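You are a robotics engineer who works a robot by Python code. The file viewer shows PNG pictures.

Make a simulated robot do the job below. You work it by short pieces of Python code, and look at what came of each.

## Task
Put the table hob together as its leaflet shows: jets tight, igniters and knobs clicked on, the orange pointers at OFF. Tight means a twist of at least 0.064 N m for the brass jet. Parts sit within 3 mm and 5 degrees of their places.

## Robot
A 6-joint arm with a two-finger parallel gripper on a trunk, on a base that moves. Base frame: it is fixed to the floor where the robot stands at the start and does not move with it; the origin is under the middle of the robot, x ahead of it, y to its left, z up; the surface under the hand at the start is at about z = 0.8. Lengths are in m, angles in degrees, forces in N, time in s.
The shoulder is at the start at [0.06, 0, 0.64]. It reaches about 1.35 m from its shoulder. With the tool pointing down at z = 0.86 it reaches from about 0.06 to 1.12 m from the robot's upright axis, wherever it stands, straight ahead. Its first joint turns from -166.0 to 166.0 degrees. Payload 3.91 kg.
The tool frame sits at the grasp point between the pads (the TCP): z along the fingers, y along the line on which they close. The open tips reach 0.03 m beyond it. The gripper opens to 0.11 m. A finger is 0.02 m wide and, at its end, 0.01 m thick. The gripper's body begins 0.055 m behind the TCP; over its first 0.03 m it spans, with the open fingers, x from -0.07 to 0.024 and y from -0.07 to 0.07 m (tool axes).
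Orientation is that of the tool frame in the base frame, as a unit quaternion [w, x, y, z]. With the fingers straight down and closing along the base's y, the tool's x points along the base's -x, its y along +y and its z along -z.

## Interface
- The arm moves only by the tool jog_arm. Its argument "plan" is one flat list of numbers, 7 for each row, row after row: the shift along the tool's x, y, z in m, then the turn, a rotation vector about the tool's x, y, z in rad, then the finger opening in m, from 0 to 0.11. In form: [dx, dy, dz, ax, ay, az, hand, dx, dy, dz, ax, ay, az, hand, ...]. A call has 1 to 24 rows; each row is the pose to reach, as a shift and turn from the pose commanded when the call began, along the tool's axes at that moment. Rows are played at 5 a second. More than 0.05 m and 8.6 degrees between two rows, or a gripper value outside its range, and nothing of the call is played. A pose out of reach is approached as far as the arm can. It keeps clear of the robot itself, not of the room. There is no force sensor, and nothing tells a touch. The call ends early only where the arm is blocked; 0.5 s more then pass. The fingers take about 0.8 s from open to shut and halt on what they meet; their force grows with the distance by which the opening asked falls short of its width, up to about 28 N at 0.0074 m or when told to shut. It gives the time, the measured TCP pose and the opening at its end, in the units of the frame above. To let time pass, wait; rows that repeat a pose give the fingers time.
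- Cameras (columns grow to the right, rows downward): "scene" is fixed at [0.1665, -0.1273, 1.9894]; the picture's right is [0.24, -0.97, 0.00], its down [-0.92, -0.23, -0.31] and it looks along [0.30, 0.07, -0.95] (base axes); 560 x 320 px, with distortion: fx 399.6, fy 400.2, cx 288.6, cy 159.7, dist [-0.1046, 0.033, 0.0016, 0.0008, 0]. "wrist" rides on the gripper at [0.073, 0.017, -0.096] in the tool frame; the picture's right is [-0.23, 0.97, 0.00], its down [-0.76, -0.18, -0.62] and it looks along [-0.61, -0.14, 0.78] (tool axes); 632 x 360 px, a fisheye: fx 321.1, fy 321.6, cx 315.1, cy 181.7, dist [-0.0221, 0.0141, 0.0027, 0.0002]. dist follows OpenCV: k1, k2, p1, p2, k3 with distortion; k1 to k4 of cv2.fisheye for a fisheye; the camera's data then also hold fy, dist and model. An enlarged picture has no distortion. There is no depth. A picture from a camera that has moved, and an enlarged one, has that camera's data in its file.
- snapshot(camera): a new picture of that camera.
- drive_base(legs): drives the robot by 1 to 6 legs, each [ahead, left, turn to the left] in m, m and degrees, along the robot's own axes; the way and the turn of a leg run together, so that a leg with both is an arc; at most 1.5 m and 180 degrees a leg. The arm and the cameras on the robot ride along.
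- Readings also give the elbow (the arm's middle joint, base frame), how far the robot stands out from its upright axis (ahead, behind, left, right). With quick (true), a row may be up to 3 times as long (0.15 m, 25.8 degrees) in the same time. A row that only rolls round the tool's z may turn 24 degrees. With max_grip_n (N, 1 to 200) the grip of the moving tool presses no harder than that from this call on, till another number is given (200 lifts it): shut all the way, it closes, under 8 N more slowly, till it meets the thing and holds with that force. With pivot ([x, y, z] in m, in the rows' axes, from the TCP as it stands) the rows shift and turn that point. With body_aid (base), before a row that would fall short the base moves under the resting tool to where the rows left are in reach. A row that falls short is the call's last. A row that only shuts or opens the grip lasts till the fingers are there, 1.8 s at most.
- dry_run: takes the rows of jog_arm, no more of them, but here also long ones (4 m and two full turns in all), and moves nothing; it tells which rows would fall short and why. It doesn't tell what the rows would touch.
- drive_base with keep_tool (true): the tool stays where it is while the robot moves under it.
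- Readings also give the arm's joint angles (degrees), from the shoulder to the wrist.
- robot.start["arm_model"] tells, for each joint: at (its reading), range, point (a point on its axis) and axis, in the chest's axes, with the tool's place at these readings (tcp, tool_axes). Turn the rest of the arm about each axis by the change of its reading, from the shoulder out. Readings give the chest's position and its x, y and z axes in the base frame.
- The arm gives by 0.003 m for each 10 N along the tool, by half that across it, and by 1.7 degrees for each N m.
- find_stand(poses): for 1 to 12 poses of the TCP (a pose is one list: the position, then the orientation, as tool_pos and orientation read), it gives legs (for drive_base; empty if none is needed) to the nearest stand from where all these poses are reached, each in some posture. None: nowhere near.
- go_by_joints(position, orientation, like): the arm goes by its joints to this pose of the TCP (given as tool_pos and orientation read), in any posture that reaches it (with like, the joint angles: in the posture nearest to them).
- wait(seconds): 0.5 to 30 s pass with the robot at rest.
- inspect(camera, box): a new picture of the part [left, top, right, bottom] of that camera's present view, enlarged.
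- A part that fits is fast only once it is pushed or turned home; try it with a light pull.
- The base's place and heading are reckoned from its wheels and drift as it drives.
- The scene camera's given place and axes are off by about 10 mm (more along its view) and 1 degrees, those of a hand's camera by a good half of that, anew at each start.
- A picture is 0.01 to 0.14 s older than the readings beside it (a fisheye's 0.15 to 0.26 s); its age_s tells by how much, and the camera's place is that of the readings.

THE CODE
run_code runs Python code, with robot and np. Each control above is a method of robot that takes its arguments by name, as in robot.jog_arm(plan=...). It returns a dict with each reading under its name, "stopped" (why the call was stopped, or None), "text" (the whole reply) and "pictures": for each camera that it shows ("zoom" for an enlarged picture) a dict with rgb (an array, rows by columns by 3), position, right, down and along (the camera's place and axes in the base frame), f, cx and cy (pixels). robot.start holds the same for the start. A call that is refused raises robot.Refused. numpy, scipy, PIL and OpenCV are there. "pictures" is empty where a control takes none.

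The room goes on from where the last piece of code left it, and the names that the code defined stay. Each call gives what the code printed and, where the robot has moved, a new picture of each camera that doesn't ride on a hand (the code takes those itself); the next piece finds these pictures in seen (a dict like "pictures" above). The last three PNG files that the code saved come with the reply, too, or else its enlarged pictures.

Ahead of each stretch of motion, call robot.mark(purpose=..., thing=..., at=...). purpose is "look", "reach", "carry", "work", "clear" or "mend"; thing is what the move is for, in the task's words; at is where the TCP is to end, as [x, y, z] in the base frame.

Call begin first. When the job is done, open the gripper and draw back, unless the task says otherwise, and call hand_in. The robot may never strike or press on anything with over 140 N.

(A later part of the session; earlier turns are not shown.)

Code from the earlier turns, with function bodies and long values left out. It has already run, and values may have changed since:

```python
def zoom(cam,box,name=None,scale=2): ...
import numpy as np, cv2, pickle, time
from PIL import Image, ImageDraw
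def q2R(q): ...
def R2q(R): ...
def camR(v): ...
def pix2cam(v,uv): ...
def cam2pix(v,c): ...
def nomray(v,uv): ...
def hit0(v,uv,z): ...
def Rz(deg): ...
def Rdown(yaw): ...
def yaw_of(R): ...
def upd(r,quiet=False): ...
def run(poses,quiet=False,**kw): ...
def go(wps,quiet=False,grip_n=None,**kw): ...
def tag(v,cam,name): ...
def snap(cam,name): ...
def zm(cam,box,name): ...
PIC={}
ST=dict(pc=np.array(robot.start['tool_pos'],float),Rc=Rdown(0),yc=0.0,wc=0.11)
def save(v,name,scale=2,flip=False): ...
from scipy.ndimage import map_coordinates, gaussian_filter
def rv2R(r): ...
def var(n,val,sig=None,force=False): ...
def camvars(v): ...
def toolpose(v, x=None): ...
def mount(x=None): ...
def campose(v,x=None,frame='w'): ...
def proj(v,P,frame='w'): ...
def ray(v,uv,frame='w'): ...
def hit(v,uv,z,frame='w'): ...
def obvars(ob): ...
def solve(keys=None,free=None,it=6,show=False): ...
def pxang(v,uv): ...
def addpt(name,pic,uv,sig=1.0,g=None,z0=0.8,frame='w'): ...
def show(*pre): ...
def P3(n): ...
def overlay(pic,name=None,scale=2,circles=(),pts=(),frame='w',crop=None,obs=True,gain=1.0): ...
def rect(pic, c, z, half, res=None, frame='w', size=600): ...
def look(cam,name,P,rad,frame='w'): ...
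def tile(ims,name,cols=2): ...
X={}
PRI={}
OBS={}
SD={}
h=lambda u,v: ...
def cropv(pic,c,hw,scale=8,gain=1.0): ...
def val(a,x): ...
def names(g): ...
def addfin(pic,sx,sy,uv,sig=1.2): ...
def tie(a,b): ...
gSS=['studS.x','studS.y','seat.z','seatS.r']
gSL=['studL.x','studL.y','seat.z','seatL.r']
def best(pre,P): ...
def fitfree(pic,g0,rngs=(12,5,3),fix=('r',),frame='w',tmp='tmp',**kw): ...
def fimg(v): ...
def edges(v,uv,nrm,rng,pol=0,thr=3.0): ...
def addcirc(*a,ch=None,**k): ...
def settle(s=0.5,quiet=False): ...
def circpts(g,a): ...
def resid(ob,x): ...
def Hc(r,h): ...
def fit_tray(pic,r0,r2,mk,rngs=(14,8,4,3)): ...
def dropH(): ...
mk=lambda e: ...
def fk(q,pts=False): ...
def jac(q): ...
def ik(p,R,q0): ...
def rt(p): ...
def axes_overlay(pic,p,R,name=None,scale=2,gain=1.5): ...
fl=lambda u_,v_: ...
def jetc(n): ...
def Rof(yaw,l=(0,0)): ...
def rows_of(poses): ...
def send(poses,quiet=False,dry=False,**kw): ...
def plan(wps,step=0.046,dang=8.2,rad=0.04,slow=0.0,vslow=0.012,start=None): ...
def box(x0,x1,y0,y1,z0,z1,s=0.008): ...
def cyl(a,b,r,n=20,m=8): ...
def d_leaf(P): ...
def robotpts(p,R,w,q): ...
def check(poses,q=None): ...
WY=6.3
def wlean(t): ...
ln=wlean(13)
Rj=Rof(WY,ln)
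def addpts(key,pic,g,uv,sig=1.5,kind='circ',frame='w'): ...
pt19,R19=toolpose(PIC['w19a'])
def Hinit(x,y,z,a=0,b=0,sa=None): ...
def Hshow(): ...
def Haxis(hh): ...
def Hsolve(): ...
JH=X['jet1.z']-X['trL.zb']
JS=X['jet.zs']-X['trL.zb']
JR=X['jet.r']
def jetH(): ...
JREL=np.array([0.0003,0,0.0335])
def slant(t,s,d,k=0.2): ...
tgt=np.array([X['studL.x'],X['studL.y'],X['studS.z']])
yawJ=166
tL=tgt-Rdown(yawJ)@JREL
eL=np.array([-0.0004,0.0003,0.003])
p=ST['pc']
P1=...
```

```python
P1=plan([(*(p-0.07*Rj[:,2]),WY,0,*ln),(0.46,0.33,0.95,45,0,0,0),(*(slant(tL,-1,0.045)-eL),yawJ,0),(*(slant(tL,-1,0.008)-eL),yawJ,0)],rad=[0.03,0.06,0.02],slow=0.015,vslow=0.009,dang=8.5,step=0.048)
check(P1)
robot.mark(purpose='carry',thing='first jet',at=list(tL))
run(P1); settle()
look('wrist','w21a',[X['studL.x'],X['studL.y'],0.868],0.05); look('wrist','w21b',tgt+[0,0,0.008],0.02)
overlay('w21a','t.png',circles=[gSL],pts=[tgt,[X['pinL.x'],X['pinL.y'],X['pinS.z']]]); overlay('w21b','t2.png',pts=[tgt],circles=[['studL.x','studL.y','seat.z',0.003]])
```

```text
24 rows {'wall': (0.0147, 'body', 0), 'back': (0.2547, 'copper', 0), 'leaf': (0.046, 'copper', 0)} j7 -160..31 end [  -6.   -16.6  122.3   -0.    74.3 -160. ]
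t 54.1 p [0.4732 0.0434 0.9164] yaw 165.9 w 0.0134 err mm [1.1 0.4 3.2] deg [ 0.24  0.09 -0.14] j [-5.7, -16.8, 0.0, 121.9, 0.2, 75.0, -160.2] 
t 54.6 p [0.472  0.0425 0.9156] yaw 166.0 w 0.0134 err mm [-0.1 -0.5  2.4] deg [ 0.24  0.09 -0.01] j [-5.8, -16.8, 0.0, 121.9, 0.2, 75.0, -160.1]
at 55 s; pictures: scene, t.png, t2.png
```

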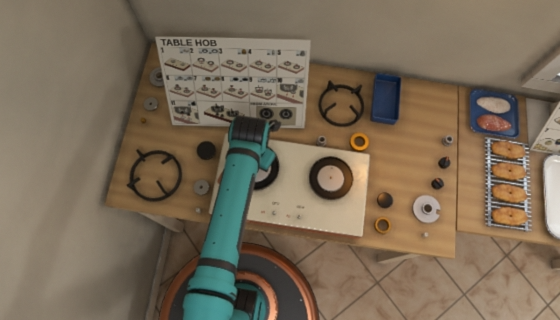

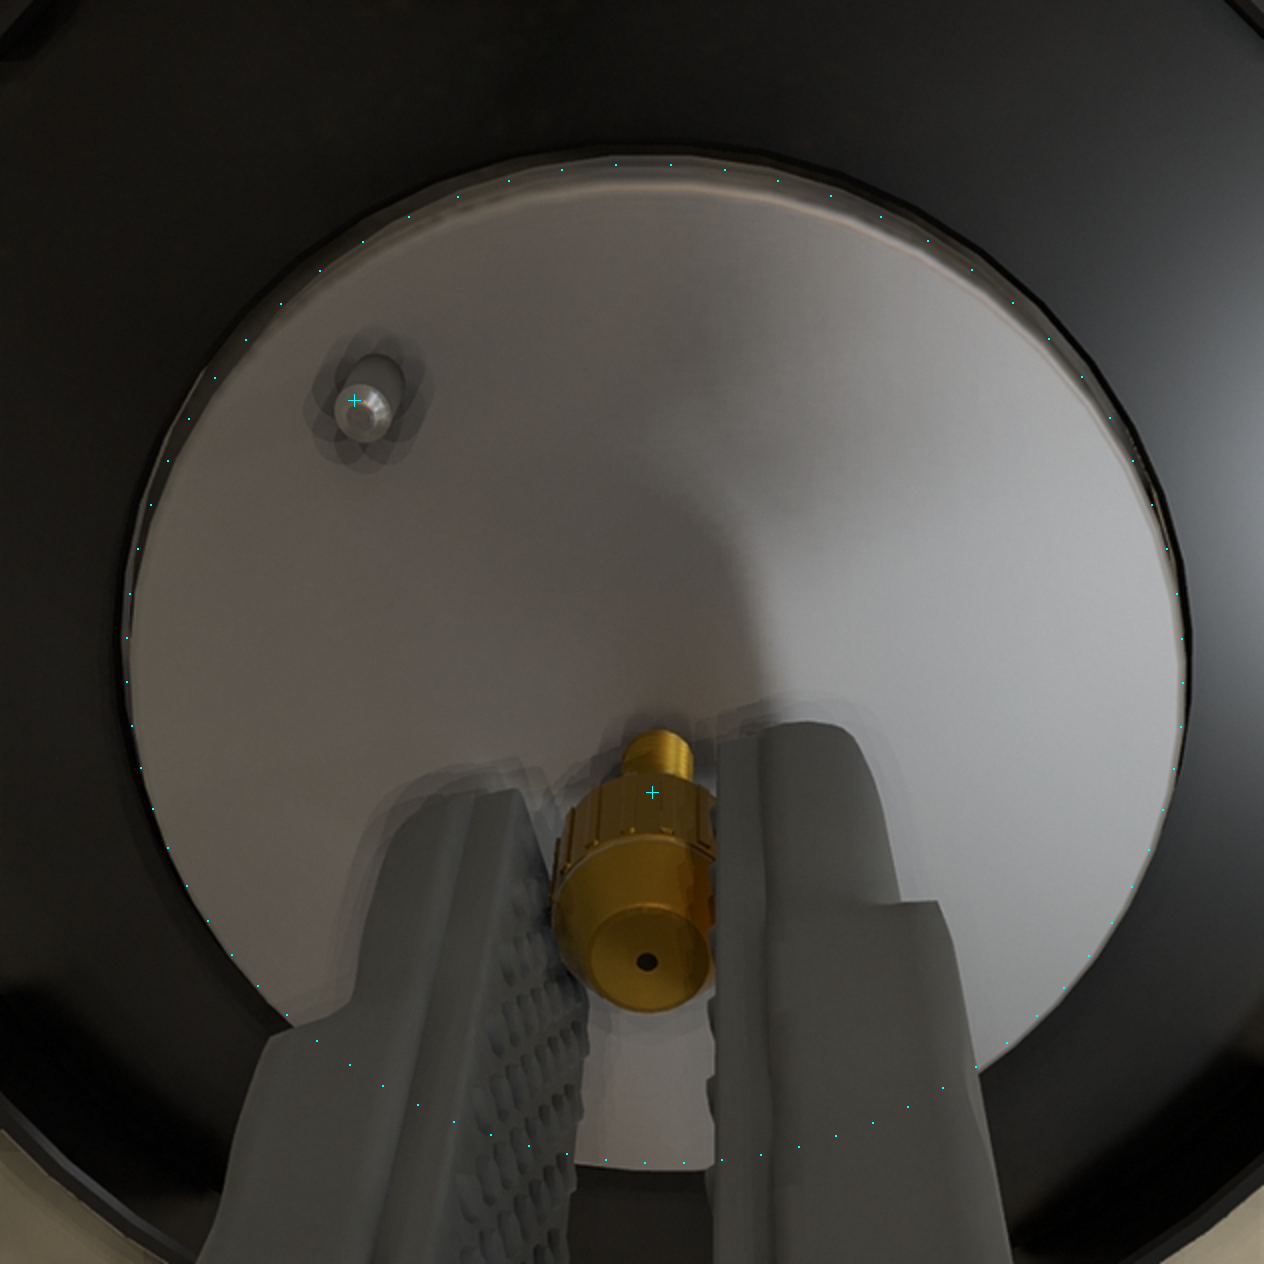

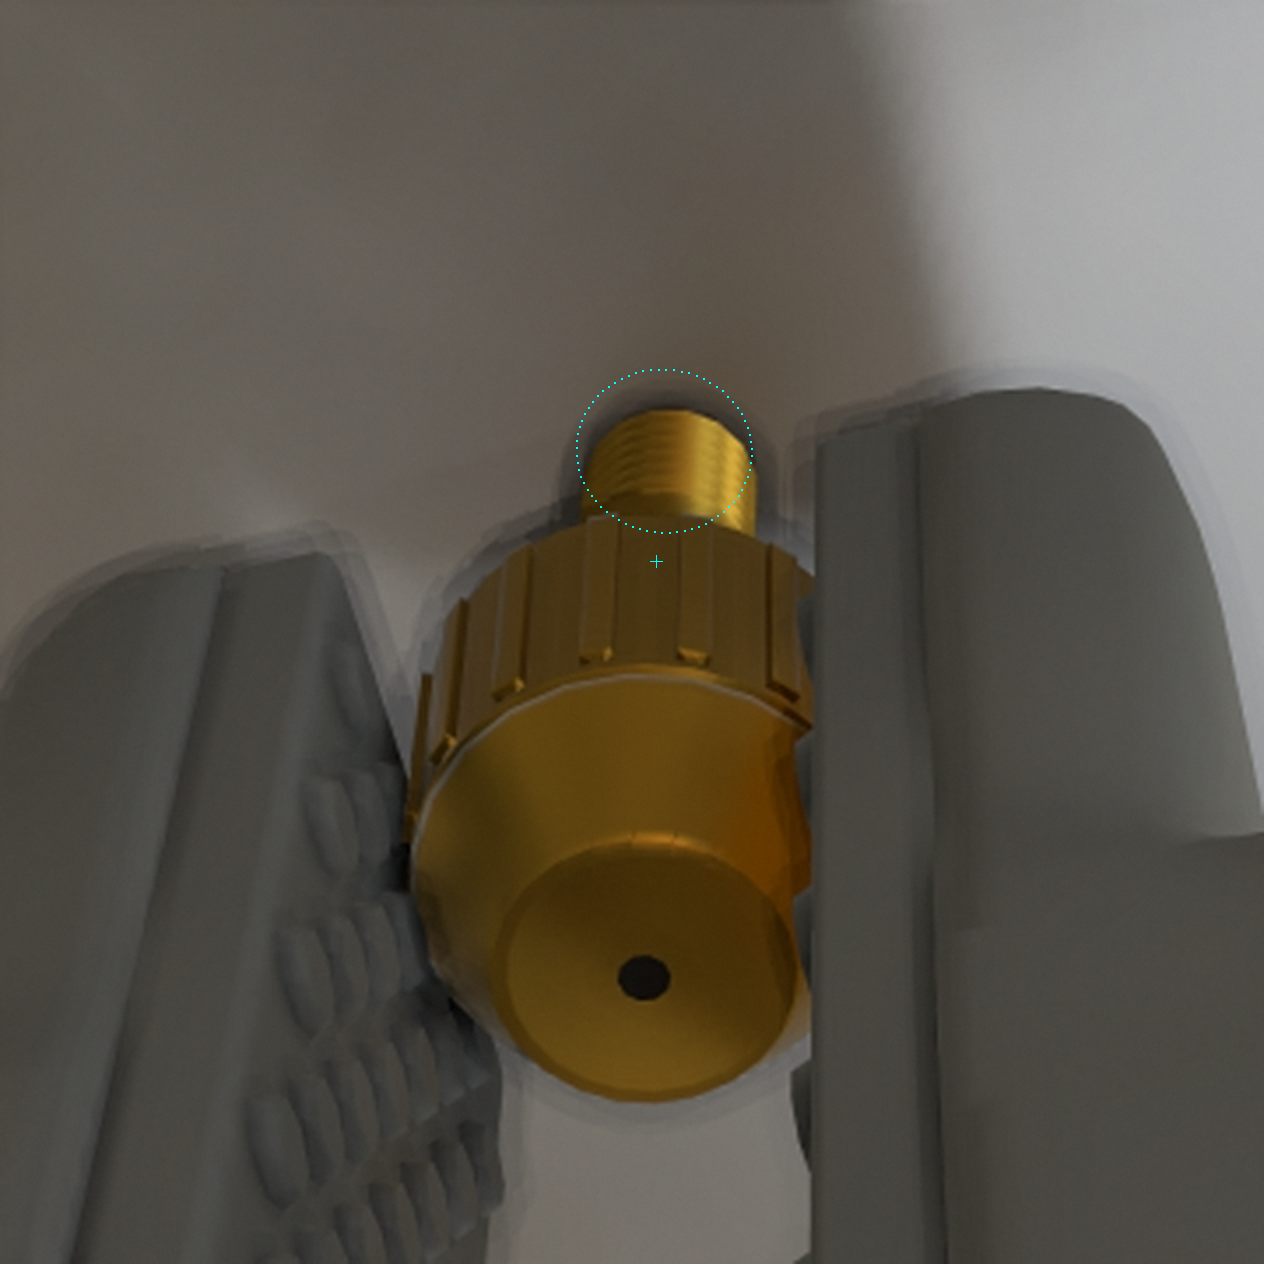

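```python
addpt('pinL','w21a',h(359,416),sig=1.0,g=['pinL.x','pinL.y','pinS.z'])
var('stud.r',0.003,0.0002); var('seat.zt',0.8667)
addpts('studLb','w21b',['studL.x','studL.y','seat.z','stud.r'],[h(585,480),h(600,440),h(640,413),h(675,409),h(720,421),h(752,460)],sig=3)
solve()
mk21=lambda e:(e[:,1]<500)|((e[:,0]>292)&(e[:,0]<350))
for rng in (6,4):
    addcirc('seatL','w21a',gSL,rng,pol=-1,arc=('far',85),mask=mk21,n=120); addcirc('seatL2','w21a',gSL,rng,pol=-1,arc=('near',80),sig=1.5); solve()
show('wc','f','stud','pin','seat')
pt21,R21=toolpose(PIC['w21a']); print(pt21,pt21-ST['pc'],ST['p']-ST['pc'])
tgt=np.array([X['studL.x'],X['studL.y'],X['studS.z']]); print('stud top in tool',((tgt-pt21)@R21*1e3).round(2))
Hinit(0,0,0.034,sa=10)
addpts('Ha','w21b',jetH()[0],[h(618,978),h(644,955),h(670,977),h(644,1000)],sig=1,frame='t')
addpts('Hb','w21b',jetH()[1],[h(411,870),h(450,757),h(530,692),h(640,671),h(770,700),h(440,985),h(775,1060)],sig=3,frame='t')
addpts('Hc','w21b',jetH()[2],[h(432,650),h(480,572),h(560,528),h(650,514),h(760,540)],sig=3,frame='t')
Hsolve()
overlay('w21a','t.png'); overlay('w21b','t2.png'); dropH()
```

```text
wc 0=0.0056(1.1) 1=0.0074(1.3) 2=0.0071(1.3) 3=-0.0046(0.3) 4=0.0045(0.2) 5=-0.0056(1.0)
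f a=0.0097(0.1) b=0.0008(0.1) z=0.0302(1.0)
stud S.x=0.4969(0.3) S.y=-0.1769(0.3) S.z=0.8751(1.1) L.x=0.4735(0.3) L.y=0.0419(0.3) .r=0.0028(0.1)
pin S.x=0.5273(0.4) S.y=-0.1739(0.4) S.z=0.8757(1.1) L.x=0.5098(0.3) L.y=0.0459(0.3)
seat .z=0.8669(1.1) S.r=0.0375(0.1) L.r=0.0436(0.1) .zt=0.8667(0.0)
[0.47271363 0.04232657 0.91582605] [ 0.00057577 -0.00066866  0.00260974] [-0.00013786 -0.00049523  0.00238369]
stud top in tool [ 1.15  0.28 40.72]
H [ 0.59 -0.05 32.57] +- [0.47 0.25 1.05] tilt [1.4 0.1] +- [0.6 0.7]
at 55 s; pictures: t.png, t2.png
```

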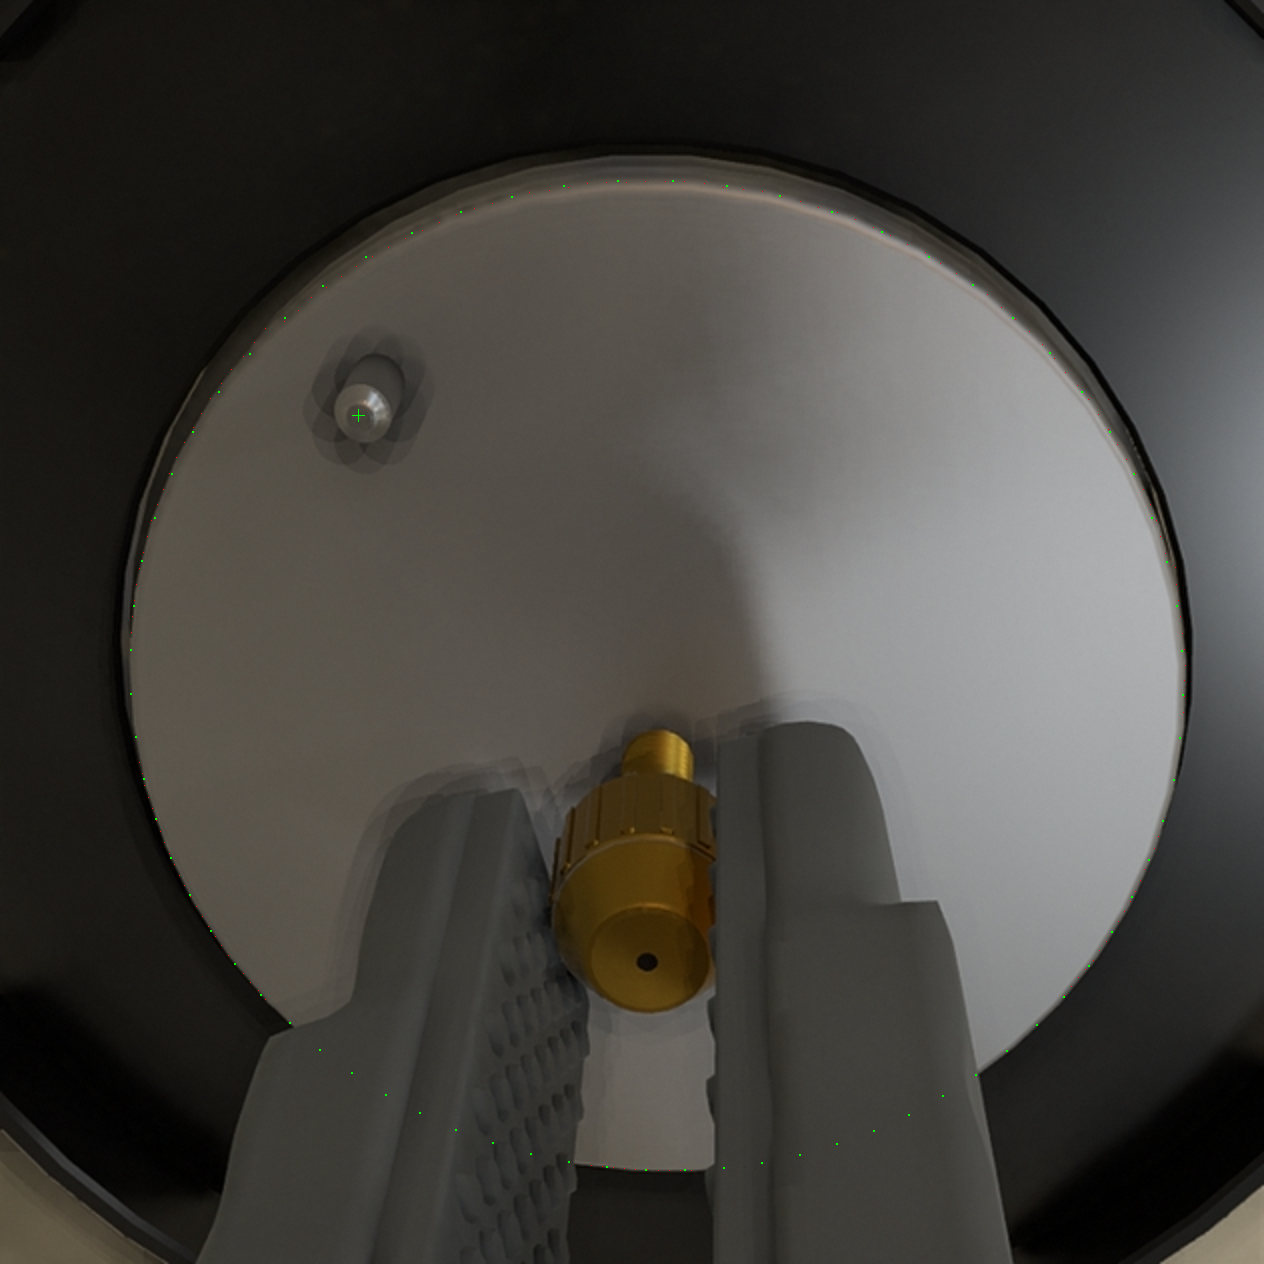

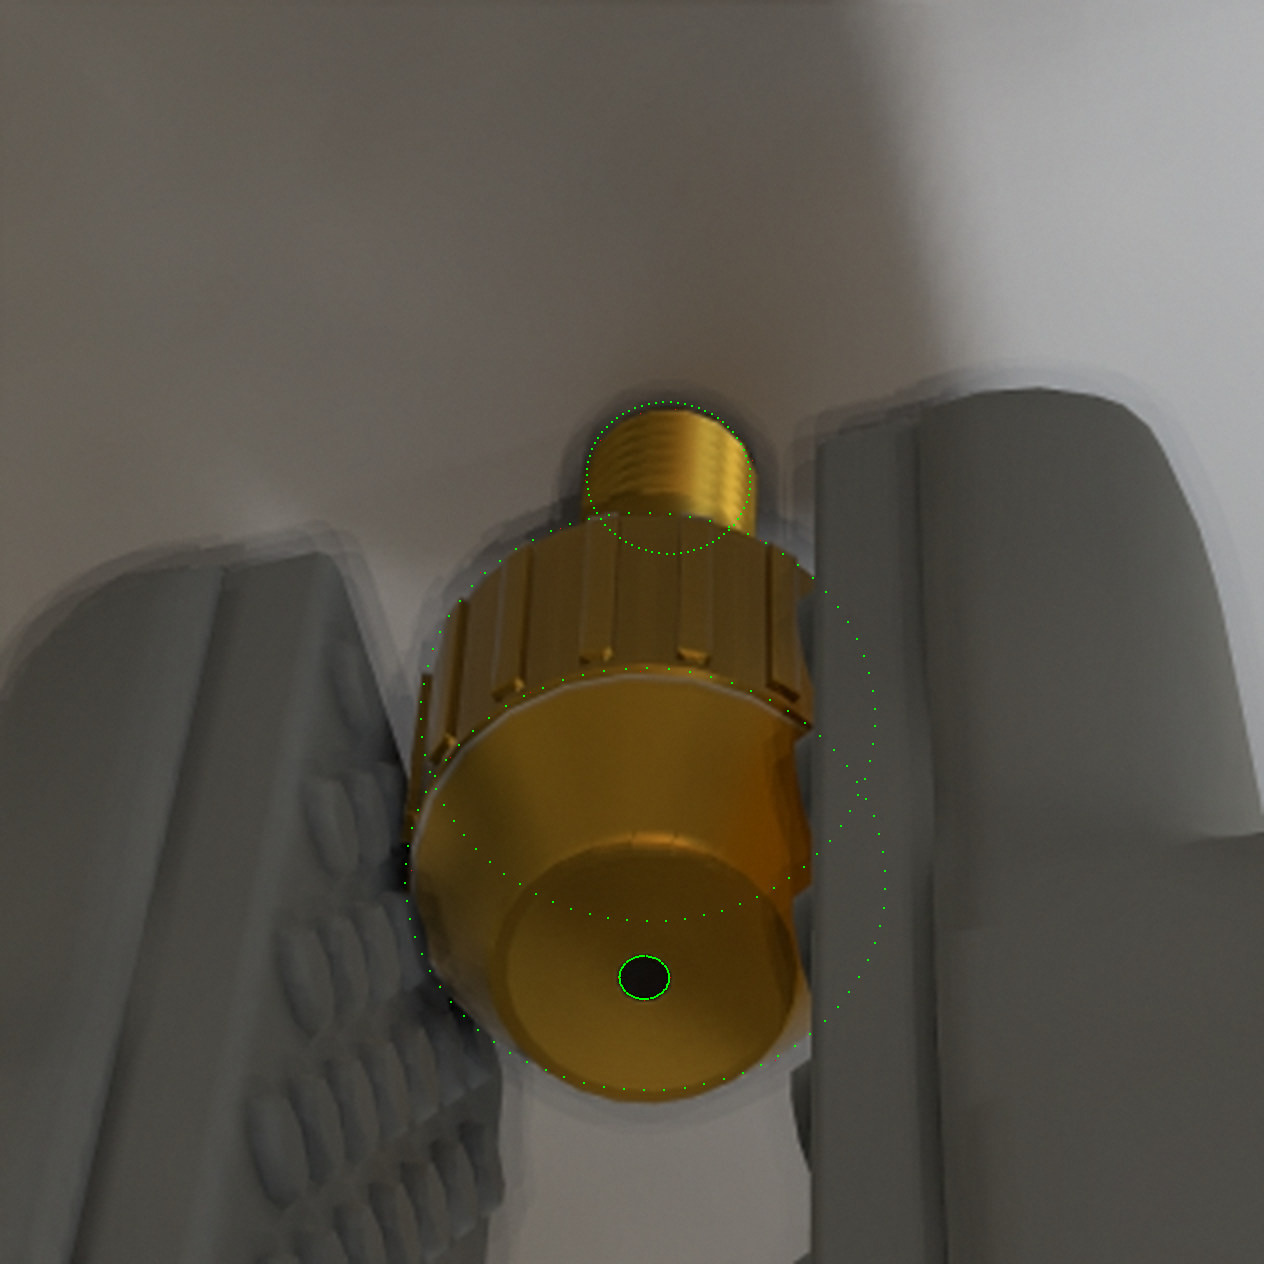

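```python
def seatfix(pic,side,mk,rngs=(6,4,3),near=True):
    g=gSL if side=='L' else gSS; s=PIC[pic]['stop']
    for rng in rngs:
        ks=[addcirc('seat'+side,pic,g,rng,pol=-1,arc=('far',85),mask=mk,n=120)]
        if near: ks.append(addcirc('seat2'+side,pic,g,rng,pol=-1,arc=('near',80),sig=1.5))
        solve(keys=[k for k,o in OBS.items() if o['v']['stop']==s and o['v']['cam']=='wrist' and o['frame']=='w'],free=lambda n:n.startswith('st%d_'%s))
    return toolpose(PIC[pic])
d=R21@np.array([0.0008,0.0003,0]); d[2]=0; p=ST['pc']+d
send([(ST['pc']+0.7*d+[0,0,-0.002],yawJ,0),(p+[0,0,-0.005],yawJ,0),(p+[0,0,-0.007],yawJ,0),(p+[0,0,-0.009],yawJ,0),(p+[0,0,-0.0112],yawJ,0)],quiet=True); settle()
look('wrist','w22a',[X['studL.x'],X['studL.y'],0.868],0.05); look('wrist','w22b',tgt+[0,0,0.002],0.02)
pt22,R22=seatfix('w22a','L',lambda e:(e[:,1]<480)); print(pt22,pt22-ST['pc'],'stud top in tool',((tgt-pt22)@R22*1e3).round(2))
tile([overlay('w22a',scale=1,pts=[[X['pinL.x'],X['pinL.y'],X['pinS.z']]]),overlay('w22b',scale=1,circles=jetH(),frame='t')],'t.png')
```

```text
t 56.6 p [0.473  0.0435 0.9053] yaw 165.9 w 0.0134 err mm [0.2 1.  3.3] deg [ 0.14  0.21 -0.14] j [-5.9, -16.5, 0.0, 122.9, 0.0, 73.7, -159.9] 
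[0.47277321 0.04282256 0.90483281] [-6.73248689e-05  3.13356155e-04  2.81649657e-03] stud top in tool [ 1.1   0.62 29.73]
at 57 s; pictures: scene, t.png
```

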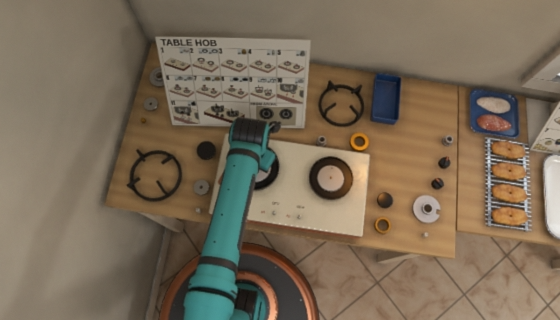

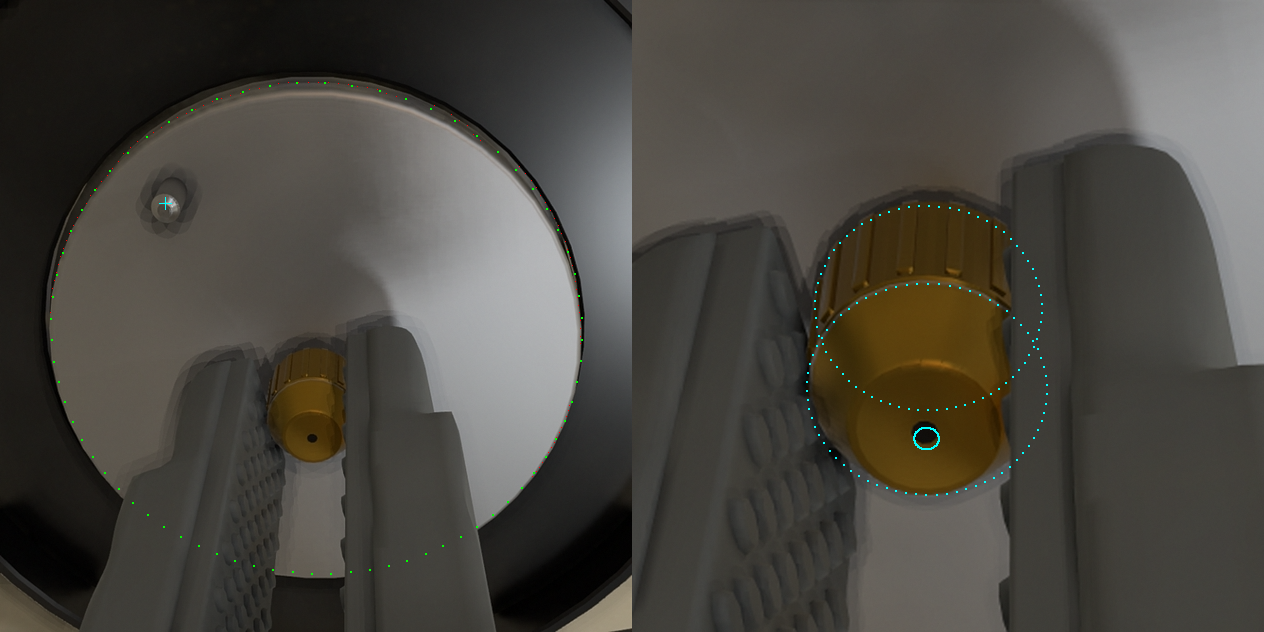

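```python
addpt('pinL','w22a',(165.5,208),sig=1.0,g=['pinL.x','pinL.y','pinS.z']); OBS.pop('seat2L@w22a')
pt22,R22=seatfix('w22a','L',lambda e:(e[:,1]<480),near=False); print(pt22,pt22-ST['pc'],'stud top in tool',((tgt-pt22)@R22*1e3).round(2))
def twist(y0,y1,dz=0,w=0.0,stepd=23.5):
    n=int(np.ceil(abs(y1-y0)/stepd)); p=ST['pc']
    return [(p+[0,0,dz*k/n],y0+(y1-y0)*k/n,w) for k in range(1,n+1)]
print(send(twist(yawJ,-160,dz=-0.001),dry=True)['text'])
```

```text
[0.47320592 0.04233285 0.90453872] [ 0.00036539 -0.00017635  0.00252241] stud top in tool [ 0.57  0.21 29.44]
every row is in reach
at 57 s; pictures: scene
```

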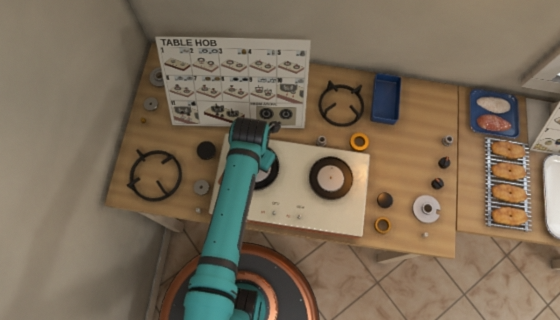

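```python
p=ST['pc'].copy()
robot.mark(purpose='work',thing='first jet',at=[0.4735,0.0419,0.902])
send([(p+[0,0,-0.0015],yawJ,0),(p+[0,0,-0.003],yawJ,0)])
def jetlook(name,side):
    c=np.array([X['stud%s.x'%side],X['stud%s.y'%side],0.868])
    look('wrist',name+'a',c,0.05); look('wrist',name+'b',c+[0,0,0.009],0.02)
jetlook('w23','L')
try:
    r=send(twist(yawJ,-162,dz=-0.001))
except robot.Refused as e:
    print('refused',e); r=send(twist(yawJ,-162,dz=0))
settle(); jetlook('w24','L')
tile([overlay('w23a',scale=1,circles=[gSL]),overlay('w23b',scale=1,circles=jetH(),frame='t'),overlay('w24a',scale=1,circles=[gSL]),overlay('w24b',scale=1,circles=jetH(),frame='t')],'t.png')
```

```text
t 57.1 p [0.4729 0.0435 0.9052] yaw 166.0 w 0.0134 err mm [0.1 1.  6.2] deg [ 0.13  0.1  -0.01] j [-5.9, -16.5, 0.0, 122.9, 0.0, 73.7, -160.0] 
t 60.7 p [0.472  0.0423 0.9043] yaw -161.9 w 0.0134 err mm [-0.8 -0.2  6.3] deg [-0.19 -0.26  0.06] j [-6.0, -16.6, 0.0, 123.2, -0.2, 73.2, 168.0] 
t 61.2 p [0.472  0.0423 0.9043] yaw -161.9 w 0.0134 err mm [-0.8 -0.2  6.3] deg [-0.19 -0.26  0.06] j [-6.0, -16.6, 0.0, 123.1, -0.2, 73.2, 168.0]
at 61 s; pictures: scene, t.png
```

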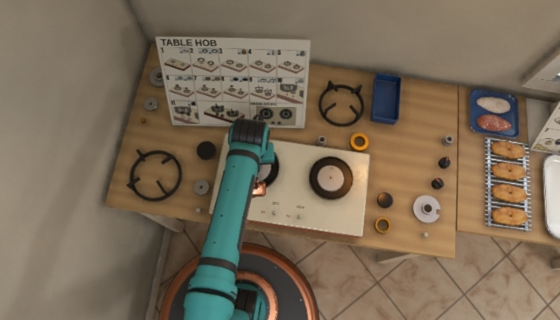

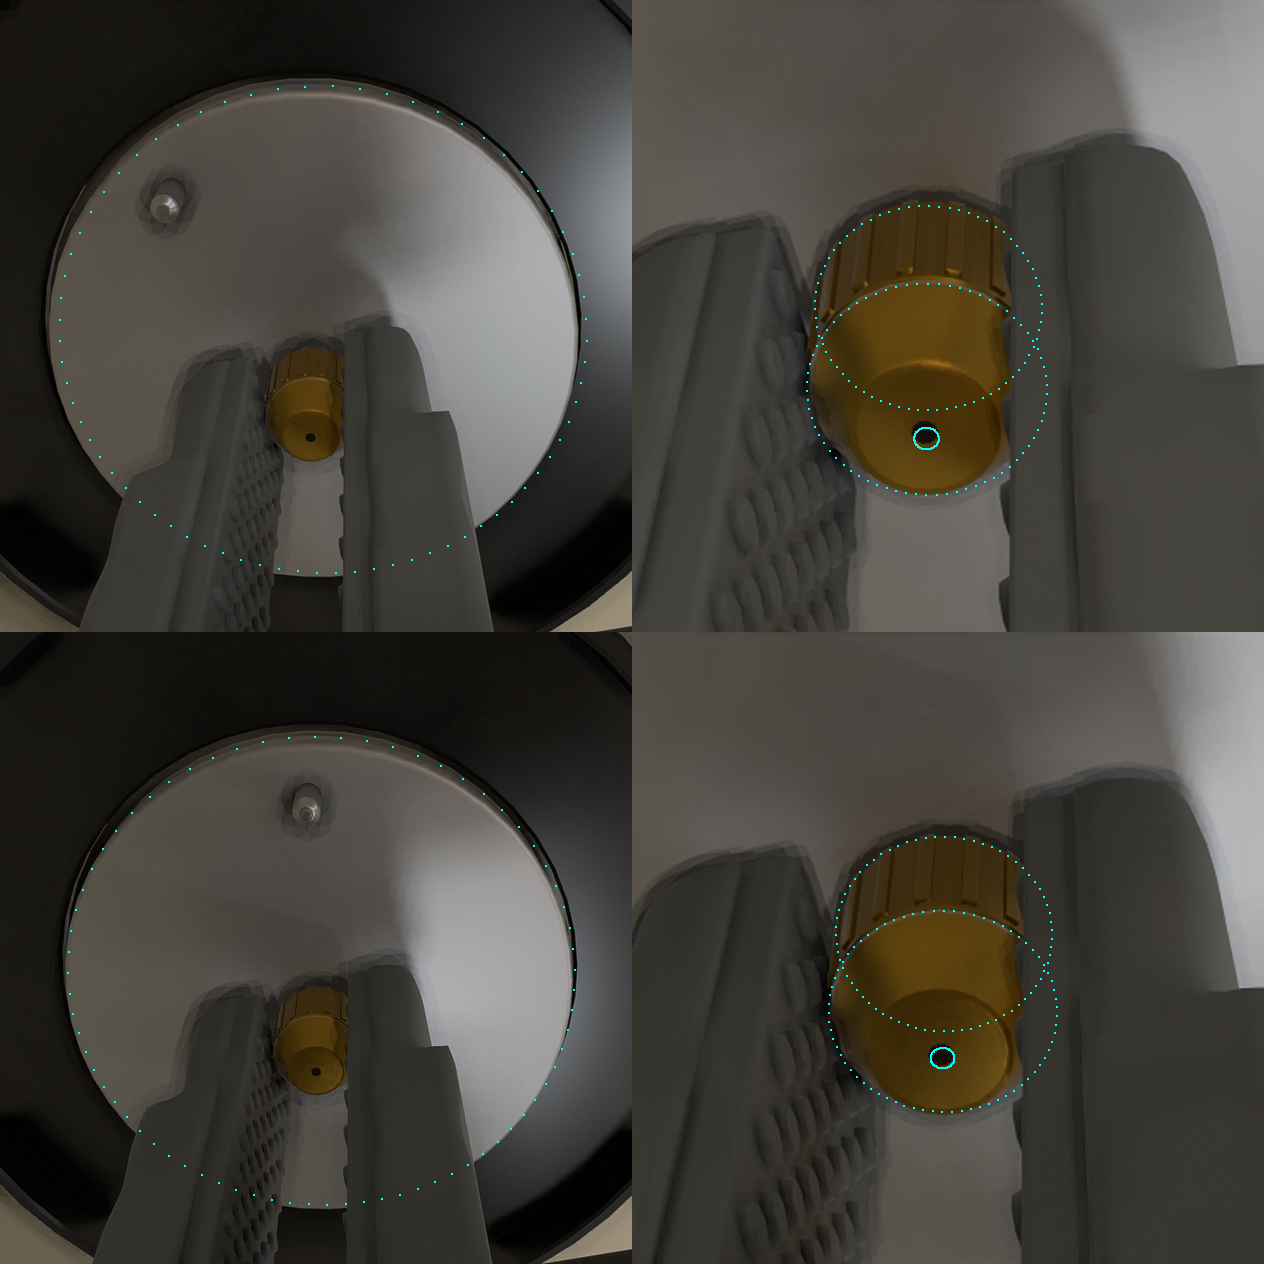

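```python
def jetmeas(name,side,pin=None):
    if pin is not None: addpt('pin'+side,name+'a',pin,sig=1.0,g=['pin%s.x'%side,'pin%s.y'%side,'pinS.z'])
    pt,R=seatfix(name+'a',side,lambda e:(e[:,1]<480),near=False)
    t=np.array([X['stud%s.x'%side],X['stud%s.y'%side],X['studS.z']]); print(name,pt.round(4),((pt-PIC[name+'a']['pc'])*1e3).round(1),'stud top in tool',((t-pt)@R*1e3).round(2)); return pt,R
def jettop(pic,side,guess=None):
    # centre of the dark orifice, met with the stud's axis
    v=PIC[pic]; g=gaussian_filter(v['rgb'].astype(float)[...,0]-0.5*v['rgb'][...,2],3); yel=gaussian_filter((v['rgb'][...,0].astype(float)-v['rgb'][...,2]),1)
    ring=gaussian_filter(yel,16)-gaussian_filter(yel,5); ring[gaussian_filter(yel,16)<25]=-99
    y,x=np.unravel_index(np.argmax(ring),ring.shape); w=yel[y-20:y+21,x-20:x+21]; m=w<0.5*(w.min()+np.median(w)); yy,xx=np.nonzero(m); uv=(x-20+xx.mean(),y-20+yy.mean())
    o,d=ray(v,uv); d=d[0]; c=np.array([X['stud%s.x'%side],X['stud%s.y'%side]]); t=((c-o[:2])@d[:2])/(d[:2]@d[:2]); P=o+t*d
    ot,dt=ray(v,uv,'t'); Pt=ot+dt[0]*t
    return np.round(uv,1),round(P[2]-JH-X['seat.z'],4),(Pt*1e3).round(2)
jetmeas('w24','L',(306.5,814-632)); print(jettop('w22b','L'),jettop('w24b','L'))
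def stroke(y0,y1,up=0.0,dz=-0.001,w=0.021):
    p=ST['pc']+[0,0,up]; y=ST['yc']
    pre=[(p,y,0)] if up else []
    n=int(np.ceil(abs(y0-y)/23.6))
    send(pre+[(p,y,w)]+[(p,y+(y0-y)*k/n,w) for k in range(1,n+1)],quiet=True)
    n=int(np.ceil(abs(y1-y0)/23.6))
    return send([(p,y0,0)]+[(p+[0,0,dz*k/n],y0+(y1-y0)*k/n,0) for k in range(1,n+1)])
stroke(174,-162,up=0.002); settle(); jetlook('w25','L')
tile([overlay('w25a',scale=1,circles=[gSL]),overlay('w25b',scale=1,circles=jetH(),frame='t')],'t.png')
```

```text
w24 [0.4733 0.042  0.9037] [ 0.5 -0.5  5.7] stud top in tool [ 0.15 -0.07 28.64]
(array([292.4, 431.7]), np.float64(0.0042), array([ 0.54,  0.17, 17.75])) (array([308.5, 422.1]), np.float64(0.003), array([ 0.15,  0.06, 18.15]))
t 69.7 p [0.4719 0.0419 0.9015] yaw -161.8 w 0.0136 err mm [-0.9 -0.6  2.5] deg [-0.3  -0.28  0.19] j [-6.2, -16.6, 0.0, 123.3, -0.4, 73.1, 168.2] 
t 70.2 p [0.472  0.0419 0.9015] yaw -161.9 w 0.0136 err mm [-0.8 -0.6  2.5] deg [-0.43 -0.18  0.06] j [-6.2, -16.6, 0.0, 123.3, -0.4, 73.1, 168.3]
at 70 s; pictures: scene, t.png
```

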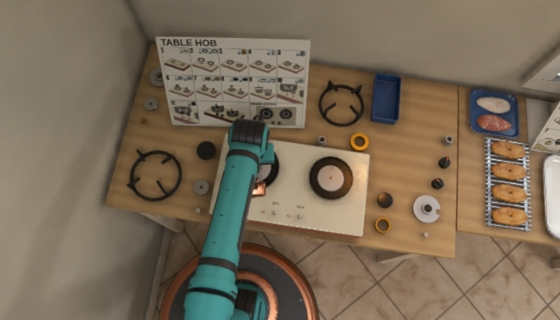

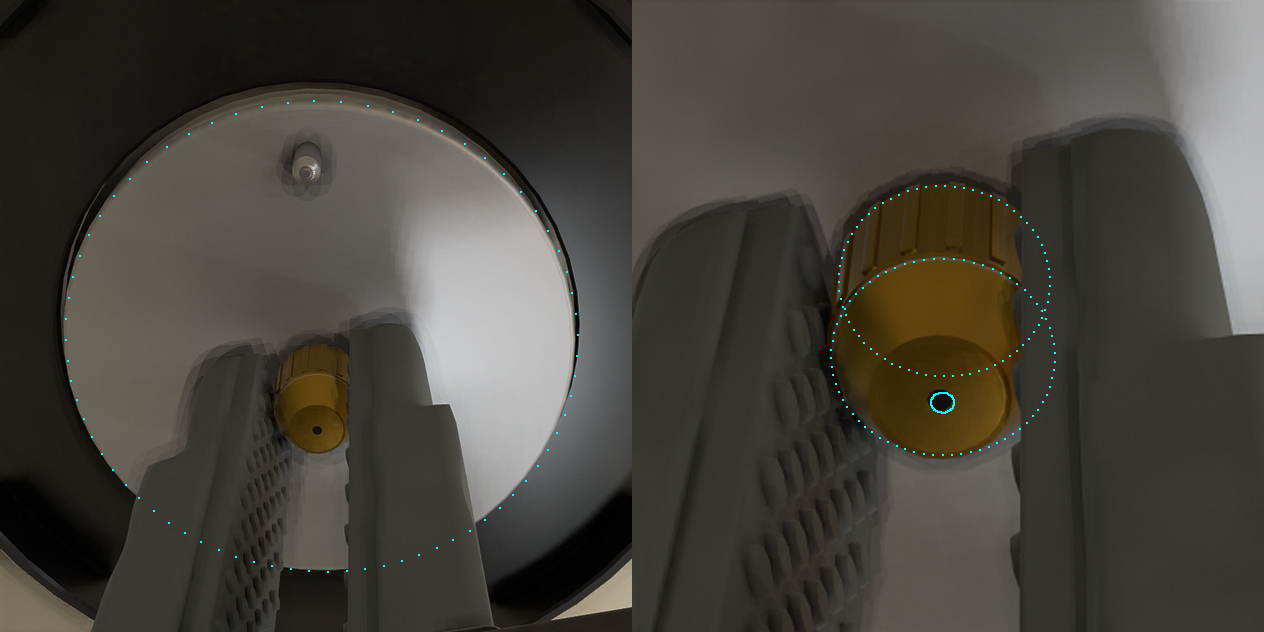

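```python
jetmeas('w25','L',(306.5,173)); print(jettop('w25b','L'))
def knurl(pic,side):
    # brightness round the jet's side, against the angle in tool axes; gives the phase of the ribs
    v=PIC[pic]; uv,gap,Pt=jettop(pic,side); Pt=Pt/1e3; a=np.radians(np.arange(-40,70,0.5)); I=v['rgb'].astype(float).sum(2); out=[]
    for hh in np.linspace(0.0015,0.0085,15):
        u=proj(v,np.c_[Pt[0]+0.0072*np.cos(a),Pt[1]+0.0072*np.sin(a),Pt[2]+JH-hh+0*a],'t'); out.append(map_coordinates(I,[u[:,1],u[:,0]],order=1))
    return np.degrees(a),np.array(out)
ims=[]
for k in ['w22b','w24b','w25b']:
    a,o=knurl(k,'L'); o=(o-o.min())/(o.max()-o.min()); ims.append(Image.fromarray((o*255).astype(np.uint8)).resize((1100,90),Image.BICUBIC).convert('RGB'))
tile(ims,'t.png',1)
```

```text
w25 [0.4729 0.0419 0.9021] [ 0.1 -0.6  3.1] stud top in tool [ 0.6  -0.05 27.01]
(array([307.5, 399.4]), np.float64(0.0022), array([ 0.58,  0.13, 17.33]))
at 70 s; pictures: t.png
```

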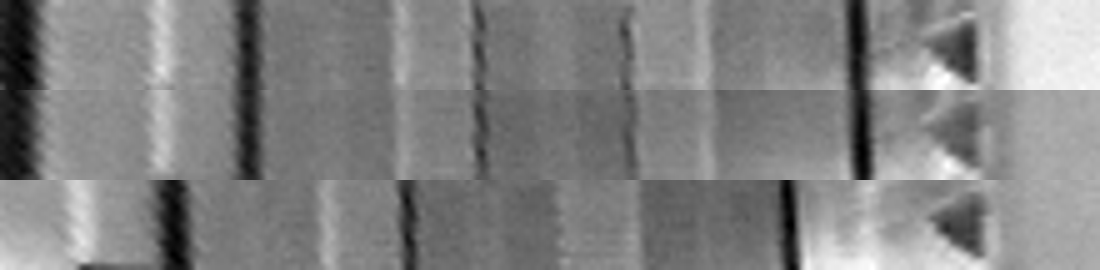

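```python
def windback(y0,w=0.021,up=0.0):
    p=ST['pc']+[0,0,up]; y=ST['yc']; n=int(np.ceil(abs(y0-y)/23.6))
    send([(ST['pc'],y,w)]+[(ST['pc']+[0,0,up*k/n],y+(y0-y)*k/n,w) for k in range(1,n+1)],quiet=True)
    return send([(p,y0,0)],quiet=True)
def ribs(pics,side):
    ims=[]
    for k in pics:
        a,o=knurl(k,side); o=(o-o.min())/(o.max()-o.min()); im=Image.fromarray((o*255).astype(np.uint8)).resize((1100,70),Image.BICUBIC).convert('RGB'); ImageDraw.Draw(im).text((2,2),'%s yaw %.1f'%(k,yaw_of(PIC[k]['R'])),fill=(255,255,0)); ims.append(im)
    tile(ims,'ribs.png',1)
windback(30); jetlook('w26','L')
send(twist(30,-4,dz=-0.0001,stepd=17)); settle(quiet=True); jetlook('w27','L')
ribs(['w25b','w26b','w27b'],'L')
tile([overlay('w26a',scale=1,circles=[gSL]),overlay('w26b',scale=1),overlay('w27a',scale=1,circles=[gSL]),overlay('w27b',scale=1)],'t.png')
```

```text
t 74.9 p [0.4739 0.0415 0.902 ] yaw -3.7 w 0.0136 err mm [ 1.1 -1.   3.1] deg [-0.23  0.01  0.33] j [-6.1, -16.4, 0.0, 123.2, -0.3, 73.2, 9.9]
at 75 s; pictures: scene, ribs.png, t.png
```

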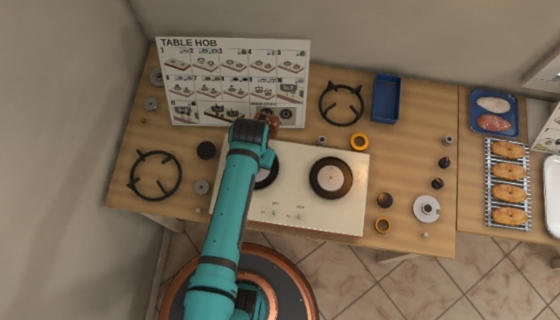

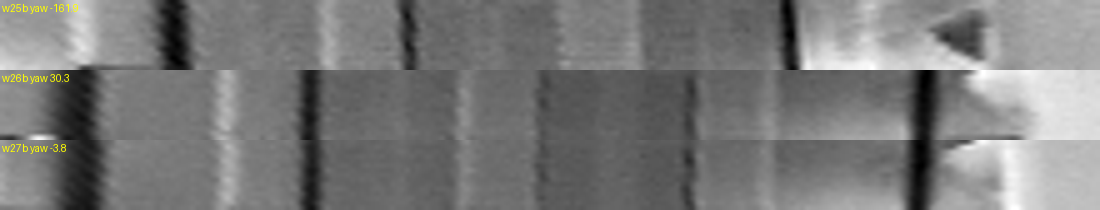

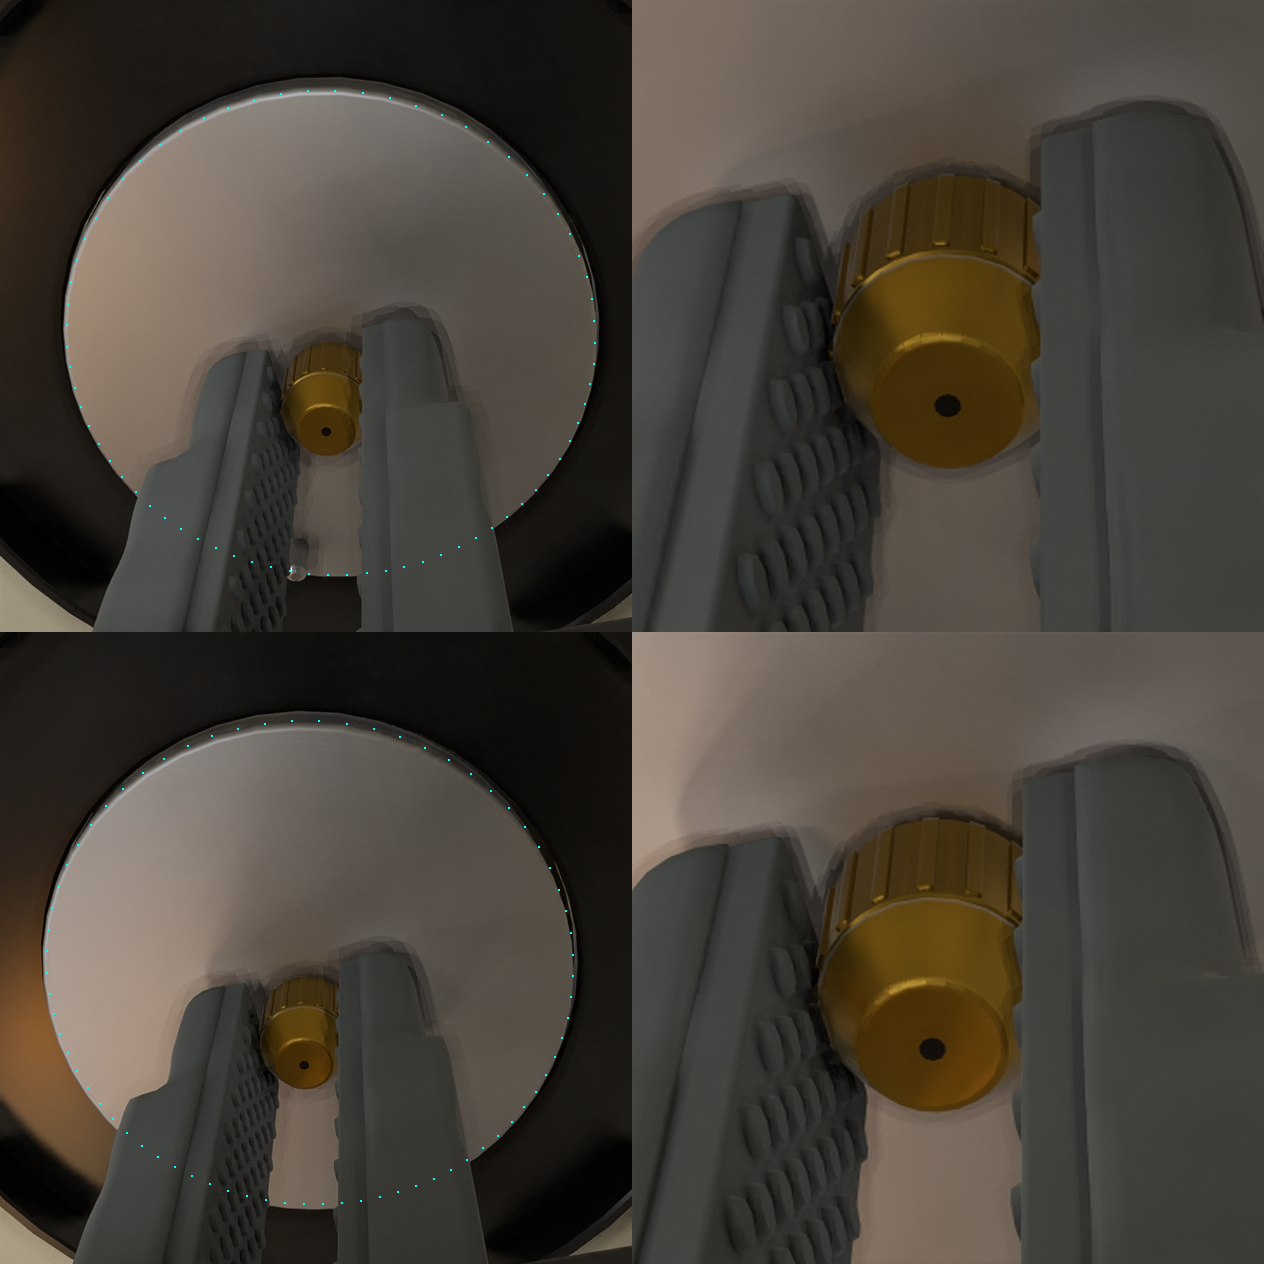

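```python
send(twist(-4,-162,dz=-0.0004)); settle(quiet=True); jetlook('w28','L')
def autopin(name,side):
    v=PIC[name+'a']; P=[X['pin%s.x'%side],X['pin%s.y'%side],X['pinS.z']]; return proj(v,P)[0]
jetmeas('w28','L'); print(jettop('w28b','L'))
ribs(['w27b','w28b'],'L')
tile([overlay('w28a',scale=1,pts=[[X['pinL.x'],X['pinL.y'],X['pinS.z']]]),overlay('w28b',scale=1)],'t.png')
```

```text
t 77.4 p [0.4736 0.0416 0.9015] yaw -161.9 w 0.0134 err mm [ 0.8 -0.9  3. ] deg [-0.3  -0.28  0.06] j [-6.1, -16.6, 0.0, 123.4, -0.3, 72.9, 168.2] 
w28 [0.4736 0.042  0.901 ] [ 0.8 -0.5  2.5] stud top in tool [-0.15 -0.06 25.9 ]
(array([313.8, 399.1]), np.float64(0.0018), array([-0.17,  0.14, 16.59]))
at 78 s; pictures: scene, ribs.png, t.png
```

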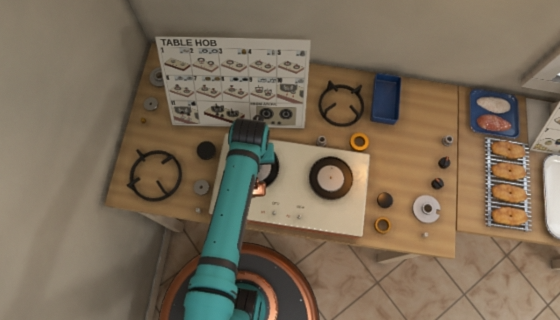

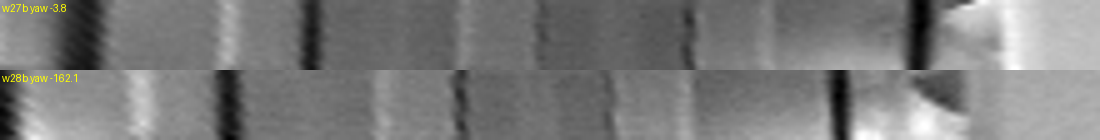

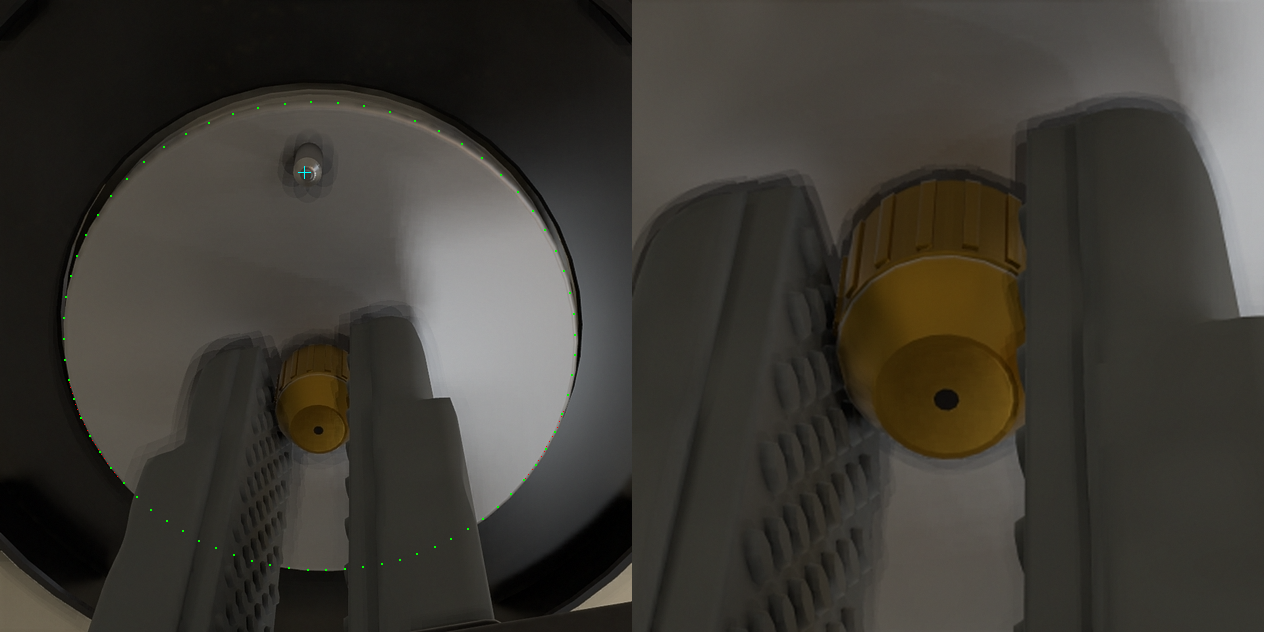

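```python
jetmeas('w28','L',(308.5,173.5)); print(jettop('w28b','L'))
windback(174,up=0.0005); jetlook('w29','L')
send(twist(174,140,dz=-0.0001,stepd=17)); settle(quiet=True); jetlook('w30','L')
ribs(['w28b','w29b','w30b'],'L')
tile([overlay('w29a',scale=1,circles=[gSL]),overlay('w29b',scale=1),overlay('w30a',scale=1,circles=[gSL]),overlay('w30b',scale=1)],'t.png')
```

```text
w28 [0.4737 0.0422 0.9011] [ 0.9 -0.4  2.6] stud top in tool [-0.32 -0.04 25.99]
(array([313.8, 399.1]), np.float64(0.0016), array([-0.32,  0.1 , 16.85]))
t 83.6 p [0.4709 0.0436 0.9023] yaw 140.2 w 0.0136 err mm [-1.9  1.1  3.4] deg [-0.28  0.23  0.23] j [-6.2, -16.5, 0.0, 123.2, -0.3, 73.5, -133.9]
at 84 s; pictures: scene, ribs.png, t.png
```

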